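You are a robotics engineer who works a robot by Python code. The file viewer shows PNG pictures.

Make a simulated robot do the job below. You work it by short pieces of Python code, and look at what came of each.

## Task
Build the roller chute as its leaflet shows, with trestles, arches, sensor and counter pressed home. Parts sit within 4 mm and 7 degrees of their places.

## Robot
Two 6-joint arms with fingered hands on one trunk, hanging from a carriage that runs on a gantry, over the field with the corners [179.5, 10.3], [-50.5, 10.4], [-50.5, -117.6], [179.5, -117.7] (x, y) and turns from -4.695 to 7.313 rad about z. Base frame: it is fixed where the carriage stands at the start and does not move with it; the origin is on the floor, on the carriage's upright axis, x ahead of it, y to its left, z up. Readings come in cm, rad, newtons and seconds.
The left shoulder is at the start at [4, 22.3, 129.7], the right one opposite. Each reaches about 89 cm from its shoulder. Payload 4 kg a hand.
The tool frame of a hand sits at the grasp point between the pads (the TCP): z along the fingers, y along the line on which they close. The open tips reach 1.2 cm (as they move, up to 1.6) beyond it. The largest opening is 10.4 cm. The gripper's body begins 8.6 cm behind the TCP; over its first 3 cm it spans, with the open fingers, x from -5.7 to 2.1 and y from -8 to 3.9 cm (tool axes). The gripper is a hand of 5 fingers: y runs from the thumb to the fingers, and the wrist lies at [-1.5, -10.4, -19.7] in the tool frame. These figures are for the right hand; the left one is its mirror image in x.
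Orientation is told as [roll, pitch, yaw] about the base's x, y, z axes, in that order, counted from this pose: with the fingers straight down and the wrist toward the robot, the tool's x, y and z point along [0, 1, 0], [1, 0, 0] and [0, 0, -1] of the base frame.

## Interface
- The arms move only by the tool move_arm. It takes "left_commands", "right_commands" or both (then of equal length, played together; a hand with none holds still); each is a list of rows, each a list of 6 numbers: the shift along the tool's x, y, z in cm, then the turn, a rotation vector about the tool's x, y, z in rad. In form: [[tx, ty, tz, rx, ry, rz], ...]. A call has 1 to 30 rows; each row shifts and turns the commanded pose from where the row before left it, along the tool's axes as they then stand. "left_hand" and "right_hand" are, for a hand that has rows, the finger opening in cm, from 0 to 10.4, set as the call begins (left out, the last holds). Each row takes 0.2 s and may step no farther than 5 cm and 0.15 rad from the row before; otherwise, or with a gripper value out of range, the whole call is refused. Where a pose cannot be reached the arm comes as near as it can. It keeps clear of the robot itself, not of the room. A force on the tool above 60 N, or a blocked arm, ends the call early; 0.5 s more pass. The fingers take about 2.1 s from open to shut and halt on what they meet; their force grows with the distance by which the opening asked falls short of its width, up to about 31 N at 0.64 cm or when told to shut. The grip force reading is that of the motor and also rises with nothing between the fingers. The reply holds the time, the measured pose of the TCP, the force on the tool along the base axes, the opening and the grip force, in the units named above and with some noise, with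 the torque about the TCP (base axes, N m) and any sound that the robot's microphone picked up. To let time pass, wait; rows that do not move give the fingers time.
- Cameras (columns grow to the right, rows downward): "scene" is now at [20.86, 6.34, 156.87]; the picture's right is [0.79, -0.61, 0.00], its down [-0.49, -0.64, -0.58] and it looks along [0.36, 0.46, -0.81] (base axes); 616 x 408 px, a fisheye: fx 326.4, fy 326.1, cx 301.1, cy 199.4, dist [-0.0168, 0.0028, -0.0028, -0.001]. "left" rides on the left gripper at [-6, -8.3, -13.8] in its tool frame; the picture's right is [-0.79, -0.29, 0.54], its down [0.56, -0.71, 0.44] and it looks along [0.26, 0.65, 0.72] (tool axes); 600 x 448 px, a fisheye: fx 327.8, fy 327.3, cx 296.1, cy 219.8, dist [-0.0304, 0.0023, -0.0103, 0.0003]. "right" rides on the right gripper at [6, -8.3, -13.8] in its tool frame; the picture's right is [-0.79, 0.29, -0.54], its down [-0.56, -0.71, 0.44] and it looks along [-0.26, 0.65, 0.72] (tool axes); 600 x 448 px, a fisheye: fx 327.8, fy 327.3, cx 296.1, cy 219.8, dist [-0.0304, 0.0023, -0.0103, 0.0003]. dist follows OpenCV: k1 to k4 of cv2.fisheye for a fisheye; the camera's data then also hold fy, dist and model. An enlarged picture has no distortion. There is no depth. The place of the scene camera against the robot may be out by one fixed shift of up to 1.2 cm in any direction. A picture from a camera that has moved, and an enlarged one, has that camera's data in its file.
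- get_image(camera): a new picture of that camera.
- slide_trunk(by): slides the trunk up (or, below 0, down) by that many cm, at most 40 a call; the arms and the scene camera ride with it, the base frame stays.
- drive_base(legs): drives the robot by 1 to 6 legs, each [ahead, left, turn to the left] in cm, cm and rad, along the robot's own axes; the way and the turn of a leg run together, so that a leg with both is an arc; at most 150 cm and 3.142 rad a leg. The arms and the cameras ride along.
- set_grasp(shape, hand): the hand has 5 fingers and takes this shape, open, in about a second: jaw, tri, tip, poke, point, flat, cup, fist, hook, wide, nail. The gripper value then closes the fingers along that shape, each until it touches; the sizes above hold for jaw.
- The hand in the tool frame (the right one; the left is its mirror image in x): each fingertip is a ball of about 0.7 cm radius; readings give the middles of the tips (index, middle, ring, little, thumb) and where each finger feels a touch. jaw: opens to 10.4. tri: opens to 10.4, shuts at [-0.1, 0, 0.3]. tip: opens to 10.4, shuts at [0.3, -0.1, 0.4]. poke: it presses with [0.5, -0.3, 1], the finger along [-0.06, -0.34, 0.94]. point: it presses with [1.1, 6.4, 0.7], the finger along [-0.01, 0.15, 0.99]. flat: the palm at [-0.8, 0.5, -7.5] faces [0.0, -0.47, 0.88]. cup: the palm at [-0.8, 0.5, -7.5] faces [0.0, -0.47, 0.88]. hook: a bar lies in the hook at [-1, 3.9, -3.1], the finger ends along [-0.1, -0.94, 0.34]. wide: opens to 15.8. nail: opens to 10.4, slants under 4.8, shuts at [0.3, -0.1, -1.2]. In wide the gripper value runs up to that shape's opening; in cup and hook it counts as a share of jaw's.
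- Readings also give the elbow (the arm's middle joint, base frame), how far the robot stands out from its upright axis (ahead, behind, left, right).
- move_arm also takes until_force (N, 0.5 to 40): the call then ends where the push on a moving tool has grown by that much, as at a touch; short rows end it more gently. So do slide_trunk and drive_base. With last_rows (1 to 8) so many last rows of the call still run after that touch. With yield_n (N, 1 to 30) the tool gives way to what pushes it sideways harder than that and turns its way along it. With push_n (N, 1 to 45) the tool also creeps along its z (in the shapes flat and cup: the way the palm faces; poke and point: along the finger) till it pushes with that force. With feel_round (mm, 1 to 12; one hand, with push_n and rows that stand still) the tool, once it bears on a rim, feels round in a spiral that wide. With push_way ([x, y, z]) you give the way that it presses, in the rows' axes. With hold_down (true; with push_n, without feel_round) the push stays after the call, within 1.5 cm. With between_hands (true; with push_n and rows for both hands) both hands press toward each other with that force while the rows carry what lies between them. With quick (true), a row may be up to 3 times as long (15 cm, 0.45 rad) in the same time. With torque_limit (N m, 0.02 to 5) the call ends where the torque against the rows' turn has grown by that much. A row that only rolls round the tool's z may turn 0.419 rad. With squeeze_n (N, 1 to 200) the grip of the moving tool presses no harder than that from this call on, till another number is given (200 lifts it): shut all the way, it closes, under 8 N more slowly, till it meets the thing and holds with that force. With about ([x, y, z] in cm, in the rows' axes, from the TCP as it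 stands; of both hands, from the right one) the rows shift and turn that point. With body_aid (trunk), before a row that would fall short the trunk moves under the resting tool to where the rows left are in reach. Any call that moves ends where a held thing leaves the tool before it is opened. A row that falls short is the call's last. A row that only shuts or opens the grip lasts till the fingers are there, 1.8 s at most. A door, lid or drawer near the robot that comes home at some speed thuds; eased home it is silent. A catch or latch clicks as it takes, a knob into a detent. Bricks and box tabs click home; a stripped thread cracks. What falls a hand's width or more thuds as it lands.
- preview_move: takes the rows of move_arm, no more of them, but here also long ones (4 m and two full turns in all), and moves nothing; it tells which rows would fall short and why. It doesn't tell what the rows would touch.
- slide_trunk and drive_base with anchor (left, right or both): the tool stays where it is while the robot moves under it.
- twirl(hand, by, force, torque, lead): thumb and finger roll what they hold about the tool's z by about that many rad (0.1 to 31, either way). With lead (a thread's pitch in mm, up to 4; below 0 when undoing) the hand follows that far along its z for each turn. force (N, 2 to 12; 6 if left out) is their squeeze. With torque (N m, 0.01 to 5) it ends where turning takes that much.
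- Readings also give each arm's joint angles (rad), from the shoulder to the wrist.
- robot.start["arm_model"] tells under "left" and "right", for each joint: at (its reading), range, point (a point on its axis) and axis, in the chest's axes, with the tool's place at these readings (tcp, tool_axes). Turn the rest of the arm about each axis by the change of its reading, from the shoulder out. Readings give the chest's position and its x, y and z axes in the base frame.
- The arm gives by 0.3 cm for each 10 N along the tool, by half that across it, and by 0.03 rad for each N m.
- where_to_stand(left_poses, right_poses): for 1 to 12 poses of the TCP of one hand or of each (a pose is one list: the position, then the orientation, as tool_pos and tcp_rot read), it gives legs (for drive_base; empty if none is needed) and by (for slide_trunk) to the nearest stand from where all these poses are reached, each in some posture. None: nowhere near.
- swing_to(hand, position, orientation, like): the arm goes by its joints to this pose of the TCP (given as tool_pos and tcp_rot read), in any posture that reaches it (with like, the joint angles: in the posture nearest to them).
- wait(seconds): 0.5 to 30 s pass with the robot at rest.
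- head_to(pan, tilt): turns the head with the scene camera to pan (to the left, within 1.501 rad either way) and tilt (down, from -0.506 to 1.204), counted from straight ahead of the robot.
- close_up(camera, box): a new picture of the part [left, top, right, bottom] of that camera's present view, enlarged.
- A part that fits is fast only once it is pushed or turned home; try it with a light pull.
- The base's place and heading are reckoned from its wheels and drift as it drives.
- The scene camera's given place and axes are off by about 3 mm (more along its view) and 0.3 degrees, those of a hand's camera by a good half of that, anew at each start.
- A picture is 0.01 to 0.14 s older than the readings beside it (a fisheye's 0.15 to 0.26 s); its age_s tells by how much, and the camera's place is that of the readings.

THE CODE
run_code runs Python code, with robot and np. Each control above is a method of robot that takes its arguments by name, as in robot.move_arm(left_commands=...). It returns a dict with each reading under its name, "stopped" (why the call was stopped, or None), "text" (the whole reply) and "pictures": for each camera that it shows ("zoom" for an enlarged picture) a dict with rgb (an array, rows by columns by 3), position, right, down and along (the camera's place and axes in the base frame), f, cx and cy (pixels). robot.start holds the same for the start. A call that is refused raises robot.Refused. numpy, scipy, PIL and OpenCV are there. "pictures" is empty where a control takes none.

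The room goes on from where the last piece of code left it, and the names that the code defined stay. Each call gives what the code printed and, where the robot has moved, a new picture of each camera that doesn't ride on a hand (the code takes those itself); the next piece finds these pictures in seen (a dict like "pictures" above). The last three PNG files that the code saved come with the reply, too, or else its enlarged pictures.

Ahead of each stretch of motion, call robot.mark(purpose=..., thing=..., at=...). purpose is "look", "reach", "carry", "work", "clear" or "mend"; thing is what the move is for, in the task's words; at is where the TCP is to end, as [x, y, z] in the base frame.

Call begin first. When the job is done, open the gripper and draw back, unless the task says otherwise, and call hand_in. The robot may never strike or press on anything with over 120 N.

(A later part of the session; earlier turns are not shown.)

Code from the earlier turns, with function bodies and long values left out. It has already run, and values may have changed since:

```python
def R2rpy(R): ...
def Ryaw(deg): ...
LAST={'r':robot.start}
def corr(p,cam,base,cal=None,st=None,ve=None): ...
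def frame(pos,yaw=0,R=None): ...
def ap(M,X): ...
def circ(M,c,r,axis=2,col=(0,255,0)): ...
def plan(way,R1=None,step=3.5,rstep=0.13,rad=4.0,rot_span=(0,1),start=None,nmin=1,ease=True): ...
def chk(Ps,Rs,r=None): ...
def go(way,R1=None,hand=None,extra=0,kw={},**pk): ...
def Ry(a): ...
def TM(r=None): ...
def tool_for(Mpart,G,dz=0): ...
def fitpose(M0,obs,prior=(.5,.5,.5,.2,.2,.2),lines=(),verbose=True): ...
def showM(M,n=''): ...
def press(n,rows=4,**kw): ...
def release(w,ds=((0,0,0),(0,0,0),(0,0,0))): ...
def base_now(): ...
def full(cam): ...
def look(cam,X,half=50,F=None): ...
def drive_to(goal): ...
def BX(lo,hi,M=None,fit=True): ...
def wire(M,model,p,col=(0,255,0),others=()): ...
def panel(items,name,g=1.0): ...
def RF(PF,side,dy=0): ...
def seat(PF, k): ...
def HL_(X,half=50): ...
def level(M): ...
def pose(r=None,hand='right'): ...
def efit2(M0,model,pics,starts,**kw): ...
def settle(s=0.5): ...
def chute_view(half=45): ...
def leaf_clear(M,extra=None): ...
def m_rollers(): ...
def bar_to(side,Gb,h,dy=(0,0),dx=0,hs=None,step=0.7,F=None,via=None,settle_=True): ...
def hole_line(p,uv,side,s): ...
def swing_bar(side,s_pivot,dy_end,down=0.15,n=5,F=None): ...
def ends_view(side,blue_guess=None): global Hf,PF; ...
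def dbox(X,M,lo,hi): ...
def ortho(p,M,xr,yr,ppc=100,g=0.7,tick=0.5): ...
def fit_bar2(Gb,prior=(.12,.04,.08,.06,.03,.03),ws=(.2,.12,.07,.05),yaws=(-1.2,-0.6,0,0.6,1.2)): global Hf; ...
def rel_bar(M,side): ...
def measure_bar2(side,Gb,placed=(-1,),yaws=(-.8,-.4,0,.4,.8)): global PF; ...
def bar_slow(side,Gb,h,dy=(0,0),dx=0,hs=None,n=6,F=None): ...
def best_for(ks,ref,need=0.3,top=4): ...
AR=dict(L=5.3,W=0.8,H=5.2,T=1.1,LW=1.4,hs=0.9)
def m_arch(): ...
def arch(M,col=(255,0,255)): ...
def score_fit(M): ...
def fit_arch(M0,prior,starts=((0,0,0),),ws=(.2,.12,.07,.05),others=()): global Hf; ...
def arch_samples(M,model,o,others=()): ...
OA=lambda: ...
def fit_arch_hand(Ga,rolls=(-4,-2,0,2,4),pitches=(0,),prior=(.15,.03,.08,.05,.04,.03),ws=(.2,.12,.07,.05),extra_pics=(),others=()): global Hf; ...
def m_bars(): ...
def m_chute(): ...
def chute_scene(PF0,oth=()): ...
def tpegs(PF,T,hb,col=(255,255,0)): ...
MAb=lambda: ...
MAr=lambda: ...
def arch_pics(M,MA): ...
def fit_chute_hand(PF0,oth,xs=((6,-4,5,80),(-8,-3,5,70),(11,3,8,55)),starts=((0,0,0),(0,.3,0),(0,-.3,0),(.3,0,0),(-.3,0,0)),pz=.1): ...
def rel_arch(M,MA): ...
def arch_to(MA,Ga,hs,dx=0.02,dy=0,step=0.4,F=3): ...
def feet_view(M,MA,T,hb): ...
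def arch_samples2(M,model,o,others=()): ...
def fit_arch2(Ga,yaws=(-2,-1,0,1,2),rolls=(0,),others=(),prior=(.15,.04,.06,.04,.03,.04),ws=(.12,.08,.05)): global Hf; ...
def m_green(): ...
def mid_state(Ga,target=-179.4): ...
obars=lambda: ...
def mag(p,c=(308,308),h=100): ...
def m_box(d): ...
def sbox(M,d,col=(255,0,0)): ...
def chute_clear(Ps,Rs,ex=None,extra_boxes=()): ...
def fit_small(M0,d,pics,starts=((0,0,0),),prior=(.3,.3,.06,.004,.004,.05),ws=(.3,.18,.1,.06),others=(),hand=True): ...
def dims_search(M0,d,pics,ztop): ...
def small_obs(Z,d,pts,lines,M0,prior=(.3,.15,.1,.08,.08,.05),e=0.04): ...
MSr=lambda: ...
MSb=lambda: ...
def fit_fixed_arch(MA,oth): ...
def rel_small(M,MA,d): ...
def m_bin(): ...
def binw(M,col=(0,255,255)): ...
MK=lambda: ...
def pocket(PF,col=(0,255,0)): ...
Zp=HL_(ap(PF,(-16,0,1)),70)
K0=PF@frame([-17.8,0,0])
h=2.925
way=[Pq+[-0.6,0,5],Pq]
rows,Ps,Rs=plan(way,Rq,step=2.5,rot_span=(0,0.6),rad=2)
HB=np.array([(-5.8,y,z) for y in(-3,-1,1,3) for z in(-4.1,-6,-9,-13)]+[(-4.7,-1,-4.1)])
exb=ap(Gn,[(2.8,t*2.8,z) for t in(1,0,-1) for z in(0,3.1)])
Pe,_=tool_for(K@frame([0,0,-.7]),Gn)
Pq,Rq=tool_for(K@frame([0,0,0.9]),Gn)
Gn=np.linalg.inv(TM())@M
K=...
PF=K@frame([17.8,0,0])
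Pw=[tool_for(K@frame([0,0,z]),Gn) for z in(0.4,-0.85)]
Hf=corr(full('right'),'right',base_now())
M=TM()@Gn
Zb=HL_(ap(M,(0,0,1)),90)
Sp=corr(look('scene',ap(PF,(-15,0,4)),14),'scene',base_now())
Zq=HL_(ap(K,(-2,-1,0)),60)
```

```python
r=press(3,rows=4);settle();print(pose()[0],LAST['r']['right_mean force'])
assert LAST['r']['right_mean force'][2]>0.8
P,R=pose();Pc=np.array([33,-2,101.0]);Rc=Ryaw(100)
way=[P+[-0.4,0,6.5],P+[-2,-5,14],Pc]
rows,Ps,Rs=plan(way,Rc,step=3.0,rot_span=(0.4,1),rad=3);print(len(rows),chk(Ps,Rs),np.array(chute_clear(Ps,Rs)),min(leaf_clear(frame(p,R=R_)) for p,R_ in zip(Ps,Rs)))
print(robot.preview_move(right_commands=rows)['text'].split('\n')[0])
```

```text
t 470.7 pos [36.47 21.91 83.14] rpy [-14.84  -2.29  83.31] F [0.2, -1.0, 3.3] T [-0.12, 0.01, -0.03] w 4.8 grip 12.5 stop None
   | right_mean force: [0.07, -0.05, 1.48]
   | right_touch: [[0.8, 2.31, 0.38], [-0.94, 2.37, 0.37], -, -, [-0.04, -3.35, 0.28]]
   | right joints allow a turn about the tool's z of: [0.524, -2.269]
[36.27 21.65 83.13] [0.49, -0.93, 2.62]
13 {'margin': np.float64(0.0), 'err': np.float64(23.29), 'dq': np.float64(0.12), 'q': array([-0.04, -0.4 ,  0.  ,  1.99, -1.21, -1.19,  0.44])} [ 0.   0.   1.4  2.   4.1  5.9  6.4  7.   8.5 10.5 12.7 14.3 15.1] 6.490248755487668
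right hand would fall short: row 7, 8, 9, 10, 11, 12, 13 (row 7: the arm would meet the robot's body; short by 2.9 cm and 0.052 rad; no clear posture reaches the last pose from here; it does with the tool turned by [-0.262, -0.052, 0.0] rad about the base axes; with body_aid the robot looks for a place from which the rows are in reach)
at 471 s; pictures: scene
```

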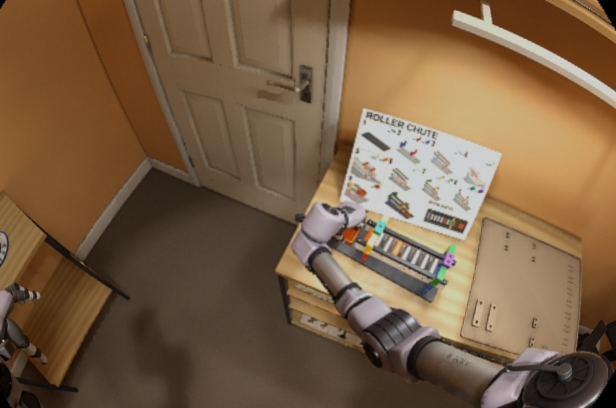

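```python
for Pc,yw,mid in [([60,8,105],135,[-0.8,0,19]),([68,8,104],130,[-0.8,0,19]),([48,12,106],130,[-0.8,0,17]),([38,16,104],120,[-0.8,0,12])]:
    way=[P+[-0.5,0,6.5],P+mid,np.array(Pc,float)]
    rows,Ps,Rs=plan(way,Ryaw(yw),step=3.3,rot_span=(0.3,1),rad=4);print(Pc,len(rows),chk(Ps,Rs),np.array(chute_clear(Ps,Rs,None,[(MSb(),(-1.8,-1.1,0),(1.8,1.1,1.7)),(MSr(),(-1.8,-1.1,0),(1.8,1.1,1.7))])),min(leaf_clear(frame(p,R=R_)) for p,R_ in zip(Ps,Rs)))
    print(robot.preview_move(right_commands=rows)['text'].split('\n')[0])
```

```text
[60, 8, 105] 16 {'margin': np.float64(0.0), 'err': np.float64(5.55), 'dq': np.float64(0.41), 'q': array([-0.91,  1.02,  0.  ,  2.51, -0.06, -1.14,  1.15])} [0.  0.  1.4 1.4 4.  6.8 8.7 8.8 8.2 8.1 8.7 8.6 8.3 8.2 8.  8.1] 6.533074314968981
right hand would fall short: row 14, 15, 16 (row 14: joint 3 at its end (1 is at the shoulder); short by 2.7 cm and 0.087 rad; the last pose is in reach with the trunk moved by -45.0 cm; with body_aid the robot looks for a place from which the rows are in reach)
[68, 8, 104] 18 {'margin': np.float64(0.0), 'err': np.float64(9.22), 'dq': np.float64(0.39), 'q': array([-1.12,  0.97,  0.  ,  2.51, -0.4 , -1.08,  1.39])} [0.  0.  1.4 1.5 4.2 7.1 8.7 8.2 7.5 7.5 7.9 7.4 7.2 6.9 7.  7.9 8.9 9.2] 6.543821218482415
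right hand would fall short: row 14, 15, 16, 17, 18 (row 14: joint 3 at its end (1 is at the shoulder); short by 1.8 cm and 0.035 rad; the last pose is in reach with the trunk moved by -50.0 cm; with body_aid the robot looks for a place from which the rows are in reach)
[48, 12, 106] 12 {'margin': np.float64(0.08), 'err': np.float64(0.01), 'dq': np.float64(0.19), 'q': array([-0.19,  0.48,  0.  ,  2.44,  0.19, -1.6 ,  0.54])} [ 0.   0.   1.4  1.2  3.6  6.1  7.6  8.5  9.2 10.3 11.6 11.8] 6.524388272908491
every row is in reach
[38, 16, 104] 10 {'margin': np.float64(0.34), 'err': np.float64(0.0), 'dq': np.float64(0.17), 'q': array([ 0.17,  0.05,  0.  ,  2.04, -0.2 , -1.61,  0.34])} [0.  0.  1.4 1.  1.3 3.2 5.1 7.1 8.5 9.2] 6.410072822731359
every row is in reach
at 471 s; pictures: scene
```

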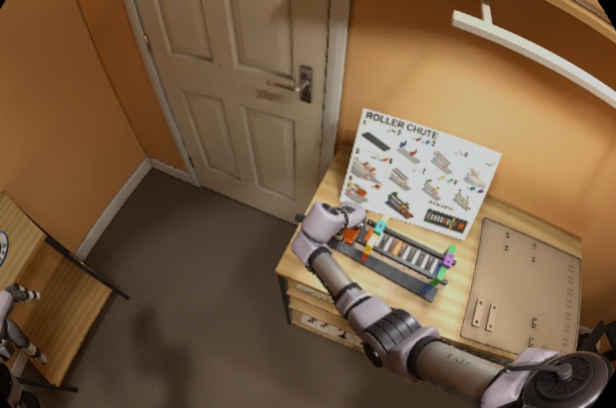

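```python
Pc=np.array([36.5,17.5,103.5]);robot.mark(purpose='clear',thing='orange bin',at=Pc.tolist())
r=release(6.8)
way=[P+[-0.5,0,6.5],P+[-0.8,0,14],Pc];Rc=Ryaw(110)@Ry(-6)
rows,Ps,Rs=plan(way,Rc,step=2.8,rot_span=(0.55,1),rad=4);pv=robot.preview_move(right_commands=rows)['text'].split('\n')[0];print(pv,chk(Ps,Rs));assert 'every' in pv
r=go(way,Rc,step=2.8,rot_span=(0.55,1),rad=4);settle()
Hf=corr(full('right'),'right',base_now())
Zp=HL_(ap(PF,(-15,0,3)),80)
panel([chute_view(62),(Zp,[]),(corr(look('scene',ap(PF,(-14,0,4)),25),'scene',base_now()),[])],'a.png',g=0.8)
```

```text
t 473.0 pos [36.41 21.83 83.11] rpy [-14.78  -2.41  83.42] F [0.4, 0.4, -0.1] T [-0.01, -0.03, 0.03] w 6.81 grip 0.1 stop None
   | right_mean force: [0.03, 0.08, 0.61]
   | right joints allow a turn about the tool's z of: [0.524, -2.269]
every row is in reach {'margin': np.float64(0.33), 'err': np.float64(0.0), 'dq': np.float64(0.17), 'q': array([ 0.27, -0.06,  0.  ,  1.86, -0.47, -1.59,  0.4 ])}
t 475.5 pos [ 36.53  17.57 103.55] rpy [ -6.13   0.06 109.89] F [0.7, -0.5, 0.2] T [-0.02, 0.0, 0.0] w 6.81 grip 0.2 stop None
   | right joints allow a turn about the tool's z of: [1.222, -1.92]
at 476 s; pictures: scene, a.png
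```

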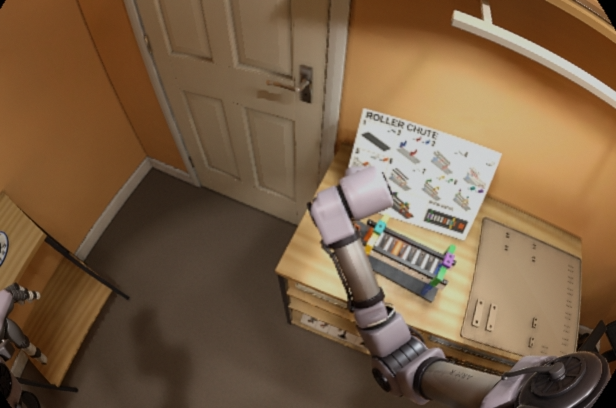

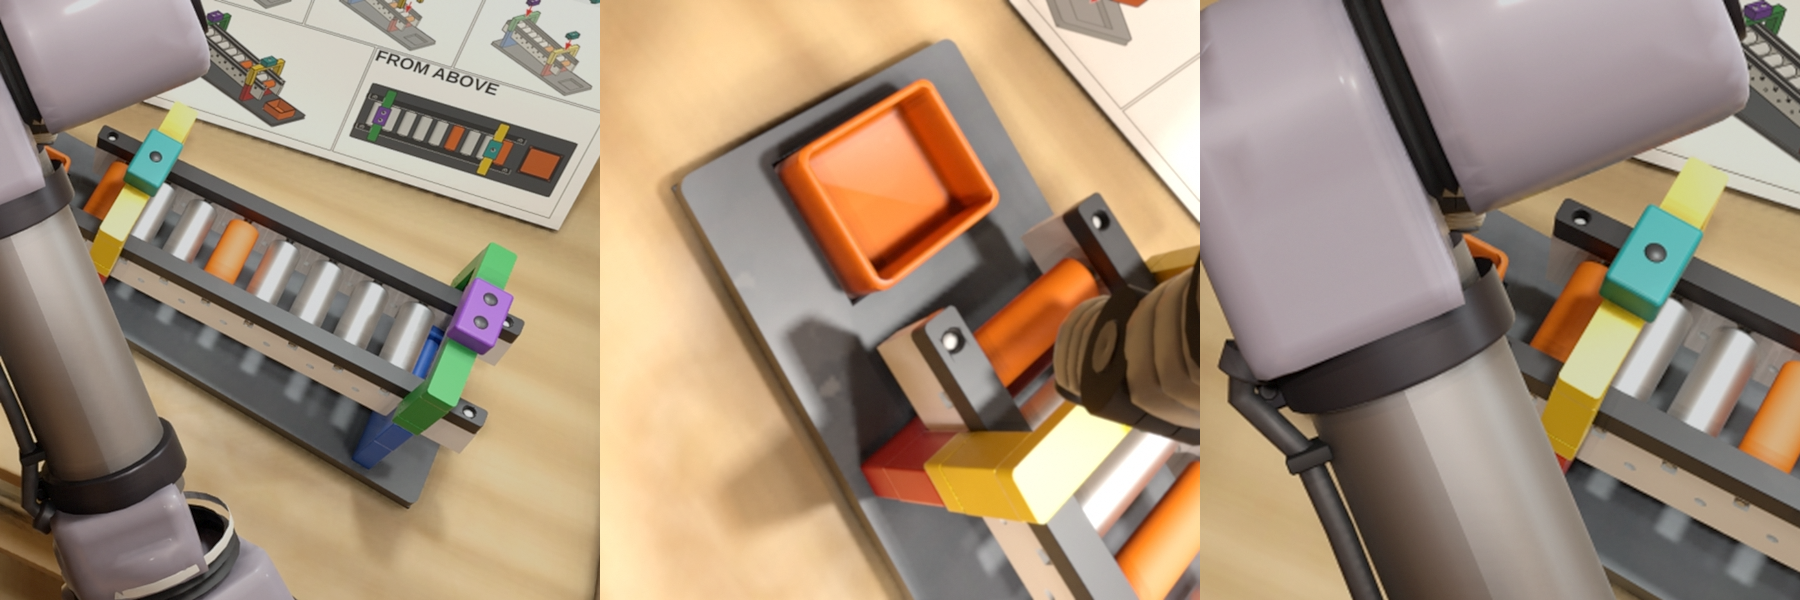

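```python
robot.mark(purpose='clear',thing='roller chute',at=[30.7,-2.7,103.5])
r=drive_to([52,-59,2.5]);settle()
def m_yellow(): return [BX(b['lo'],b['hi'],frame([-9.775,0,5.35],np.pi/2)) for b in m_arch()]
def m_tops(): return [BX((-1.72,-1.07,0),(1.72,1.07,1.47),frame([x,0,z+AR['H']],np.pi/2)) for x,z in((9.775,7.4),(-9.775,5.35))]
m_full=lambda:m_chute()+m_green()+m_yellow()+m_tops()+[BX((-2.75,-2.75,0.8),(2.75,2.75,3.1),frame([-17.8,0,-0.8]))]
Zs=[corr(look('scene',ap(PF,(x,0,6)),22),'scene',base_now()) for x in(-13,0,9)]
PFf=level(efit2(PF,m_full(),Zs,((0,0,0),(.4,0,0),(-.4,0,0),(0,.4,0),(0,-.4,0)),prior=(.5,.5,.05,.003,.003,.015),ws=(.4,.25,.12,.08)));showM(PFf)
rl=sum([circ(seat(PFf,k),(0,s*2.55,0),0.88,axis=1,col=(255,0,255)) for k in range(1,10) for s in(1,)],[])
panel([(p,wire(PFf,m_full(),p)+rl) for p in Zs],'a.png',g=0.8)
panel([chute_view(58),(corr(look('scene',[52,41,92],62),'scene',base_now()),[])],'b.png',g=0.85)
```

```text
t 477.8 pos [ 30.86  -2.28 103.47] rpy [ -6.02   0.   109.72] F [1.5, -0.8, 0.4] T [-0.03, 0.0, -0.01] w 6.81 grip 0.1 stop None
base [51.96, -58.86, 2.497] [52.13, -58.95, 139.78]
efit2 inliers 509 shift [ 0.18  0.01 -0.05]
 [54.   18.28 81.43] rpy [ 0.   0.  -8.7]
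at 478 s; pictures: scene, a.png, b.png
```

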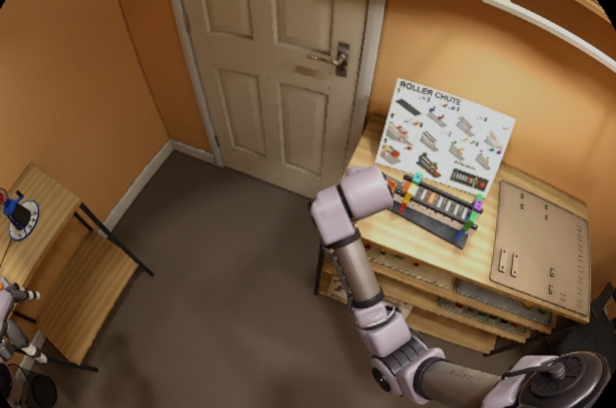

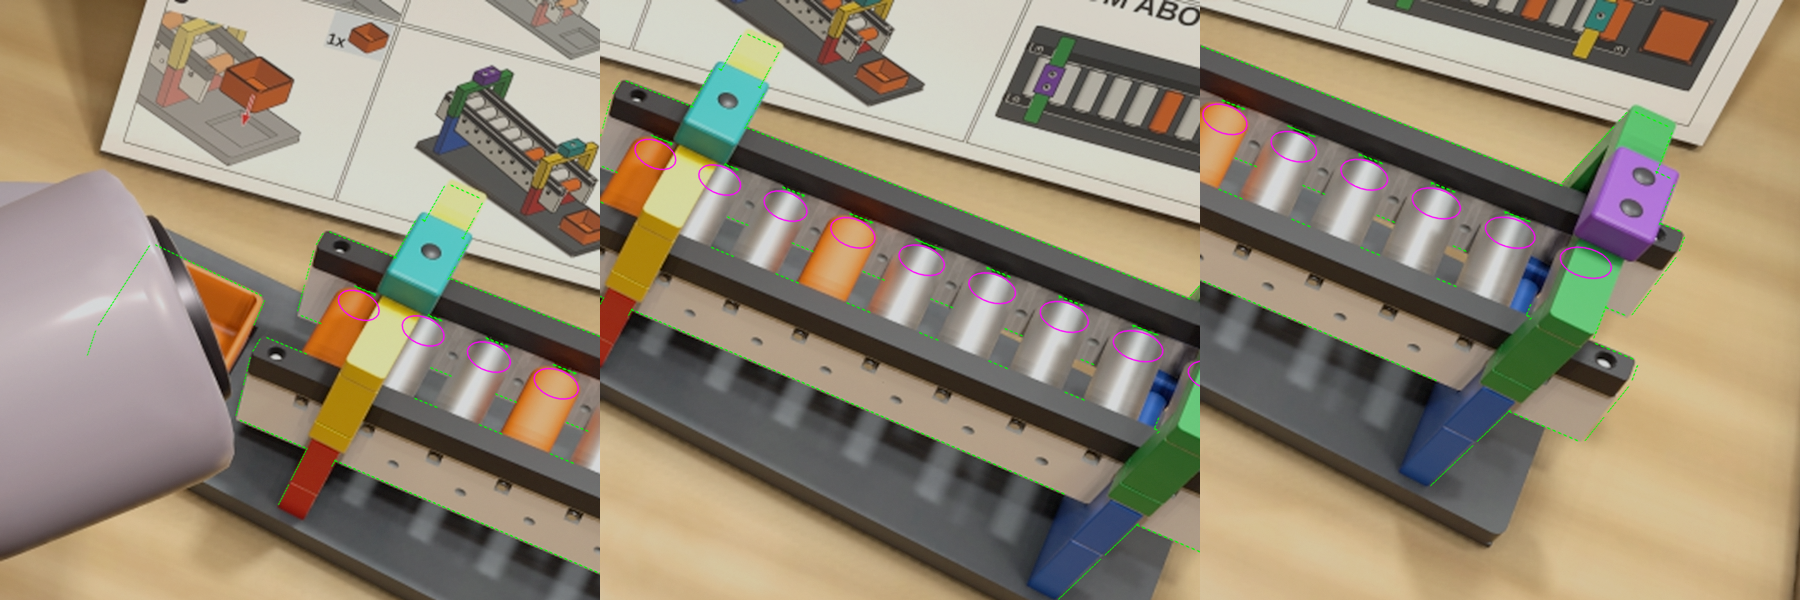

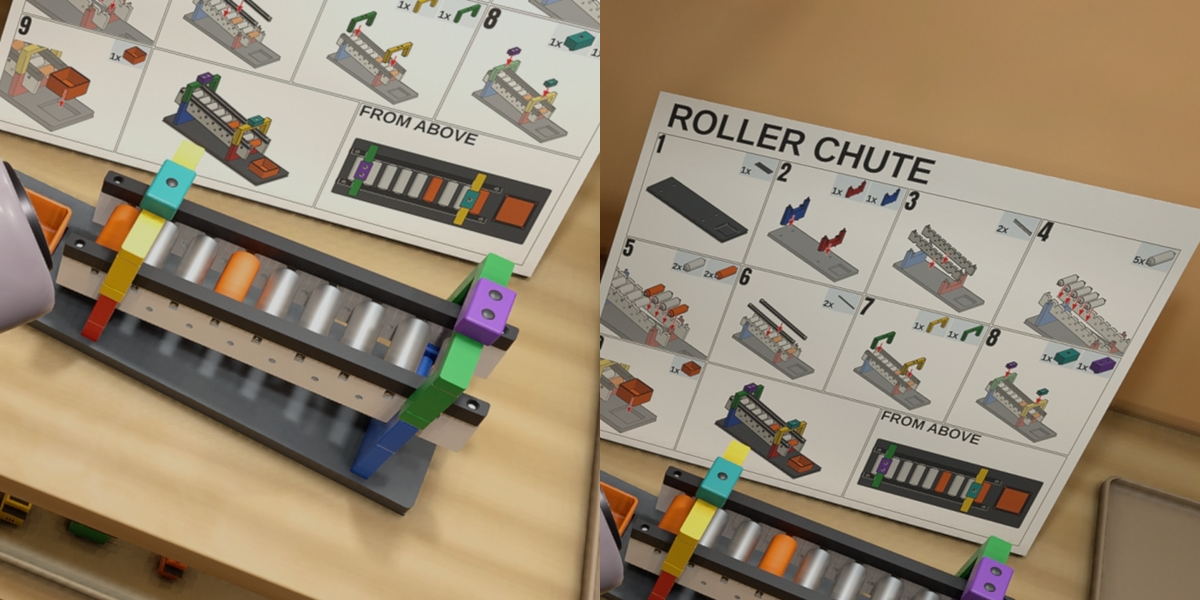

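```python
Hf=corr(full('right'),'right',base_now())
panel([(Hf,[]),(HL_(ap(PFf,(-15,0,3)),60),[]),(HL_(ap(PFf,(8,0,6)),50),[])],'a.png',g=0.85)
print(LAST['r']['text'])
```

```text
t: 478.3
left_tool_pos: [-5.81, -59.06, 121.75]
left_tcp_rot: [0.001, 0.0, 2.498]
left_contact_force: [0.2, -0.4, 0.4]
left_mean force: [-0.09, 0.29, -0.21]
left_torque: [-0.02, 0.01, -0.01]
left_width: 10.37
left_finger_force: 0.0
left_shape: jaw
left_fingertips: [[-1.11, 5.84, 0.31], [1.0, 5.9, 0.43], [3.08, 5.9, 0.01], [5.51, 5.42, -1.82], [0.01, -5.97, 0.18]]
left_joint angles: [0.429, 0.595, 0.0, 2.349, 0.646, -1.998, 0.447]
left_elbow: [12.4, -80.99, 114.98]
right_tool_pos: [30.83, -2.33, 103.47]
right_tcp_rot: [-0.105, 0.002, 1.915]
right_contact_force: [0.3, 0.2, 0.4]
right_mean force: [-0.19, -0.36, 0.11]
right_torque: [0.03, 0.01, 0.03]
right_width: 6.81
right_finger_force: 0.1
right_shape: tri
right_fingertips: [[0.94, 4.02, 0.33], [-1.0, 4.09, 0.43], [-2.59, -0.69, -5.49], [-4.16, -0.89, -6.15], [0.03, -4.31, 0.33]]
right_joint angles: [0.276, -0.058, 0.0, 1.85, -0.469, -1.597, 0.407]
right_elbow: [51.24, -33.12, 107.56]
trunk travel left (down, up): [-73.1, 6.9]
robot x, y, heading: [51.95, -58.9, 2.497]
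stands out: [57.1, 9.4, 49.2, 38.3]
chest position: [52.11, -58.99, 139.78]
chest axes: [[-0.7999, 0.6001, 0.0], [-0.6001, -0.7999, 0.0], [0.0, 0.0, 1.0]]
head pan, tilt: [-0.497, 0.998]
at 478 s; pictures: a.png
```

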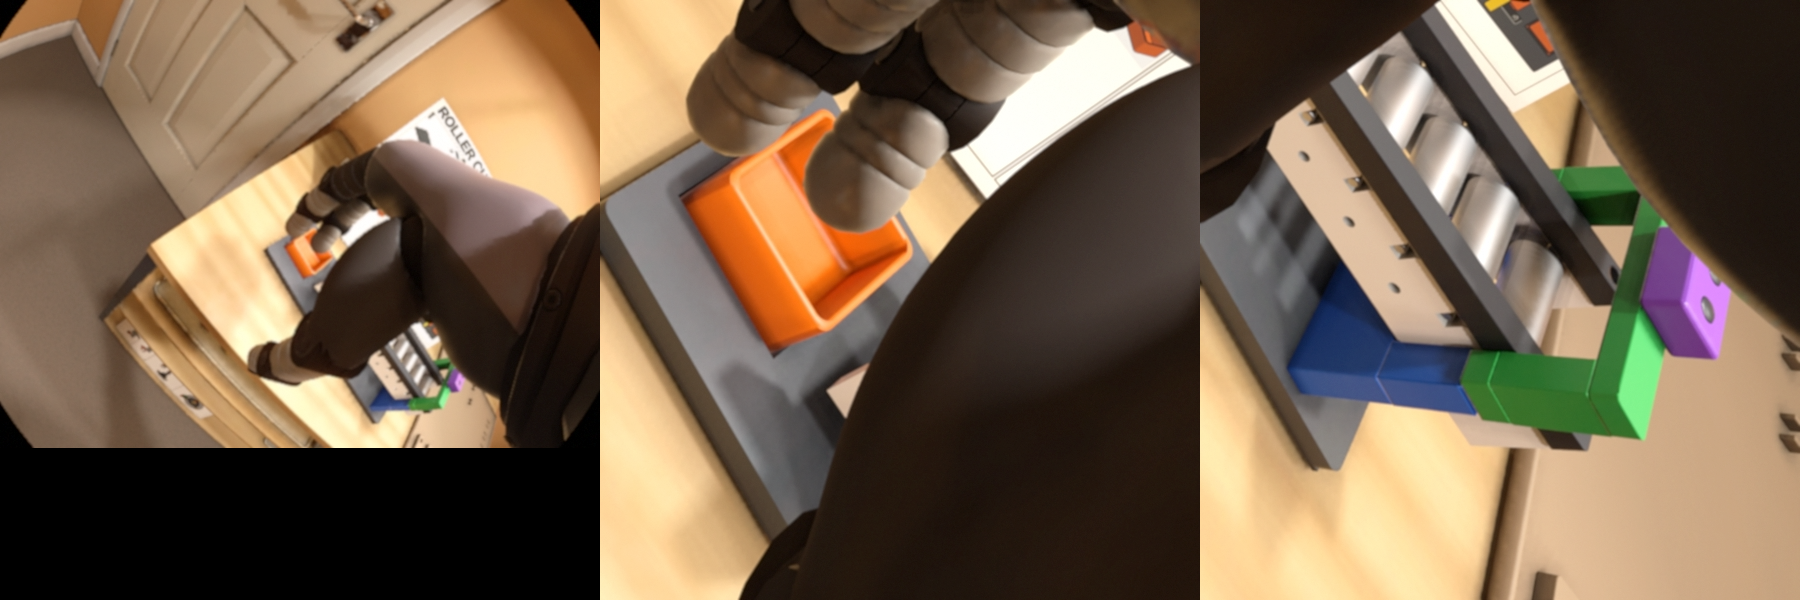

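Request:
hand_in()

```text
Handed in.
```

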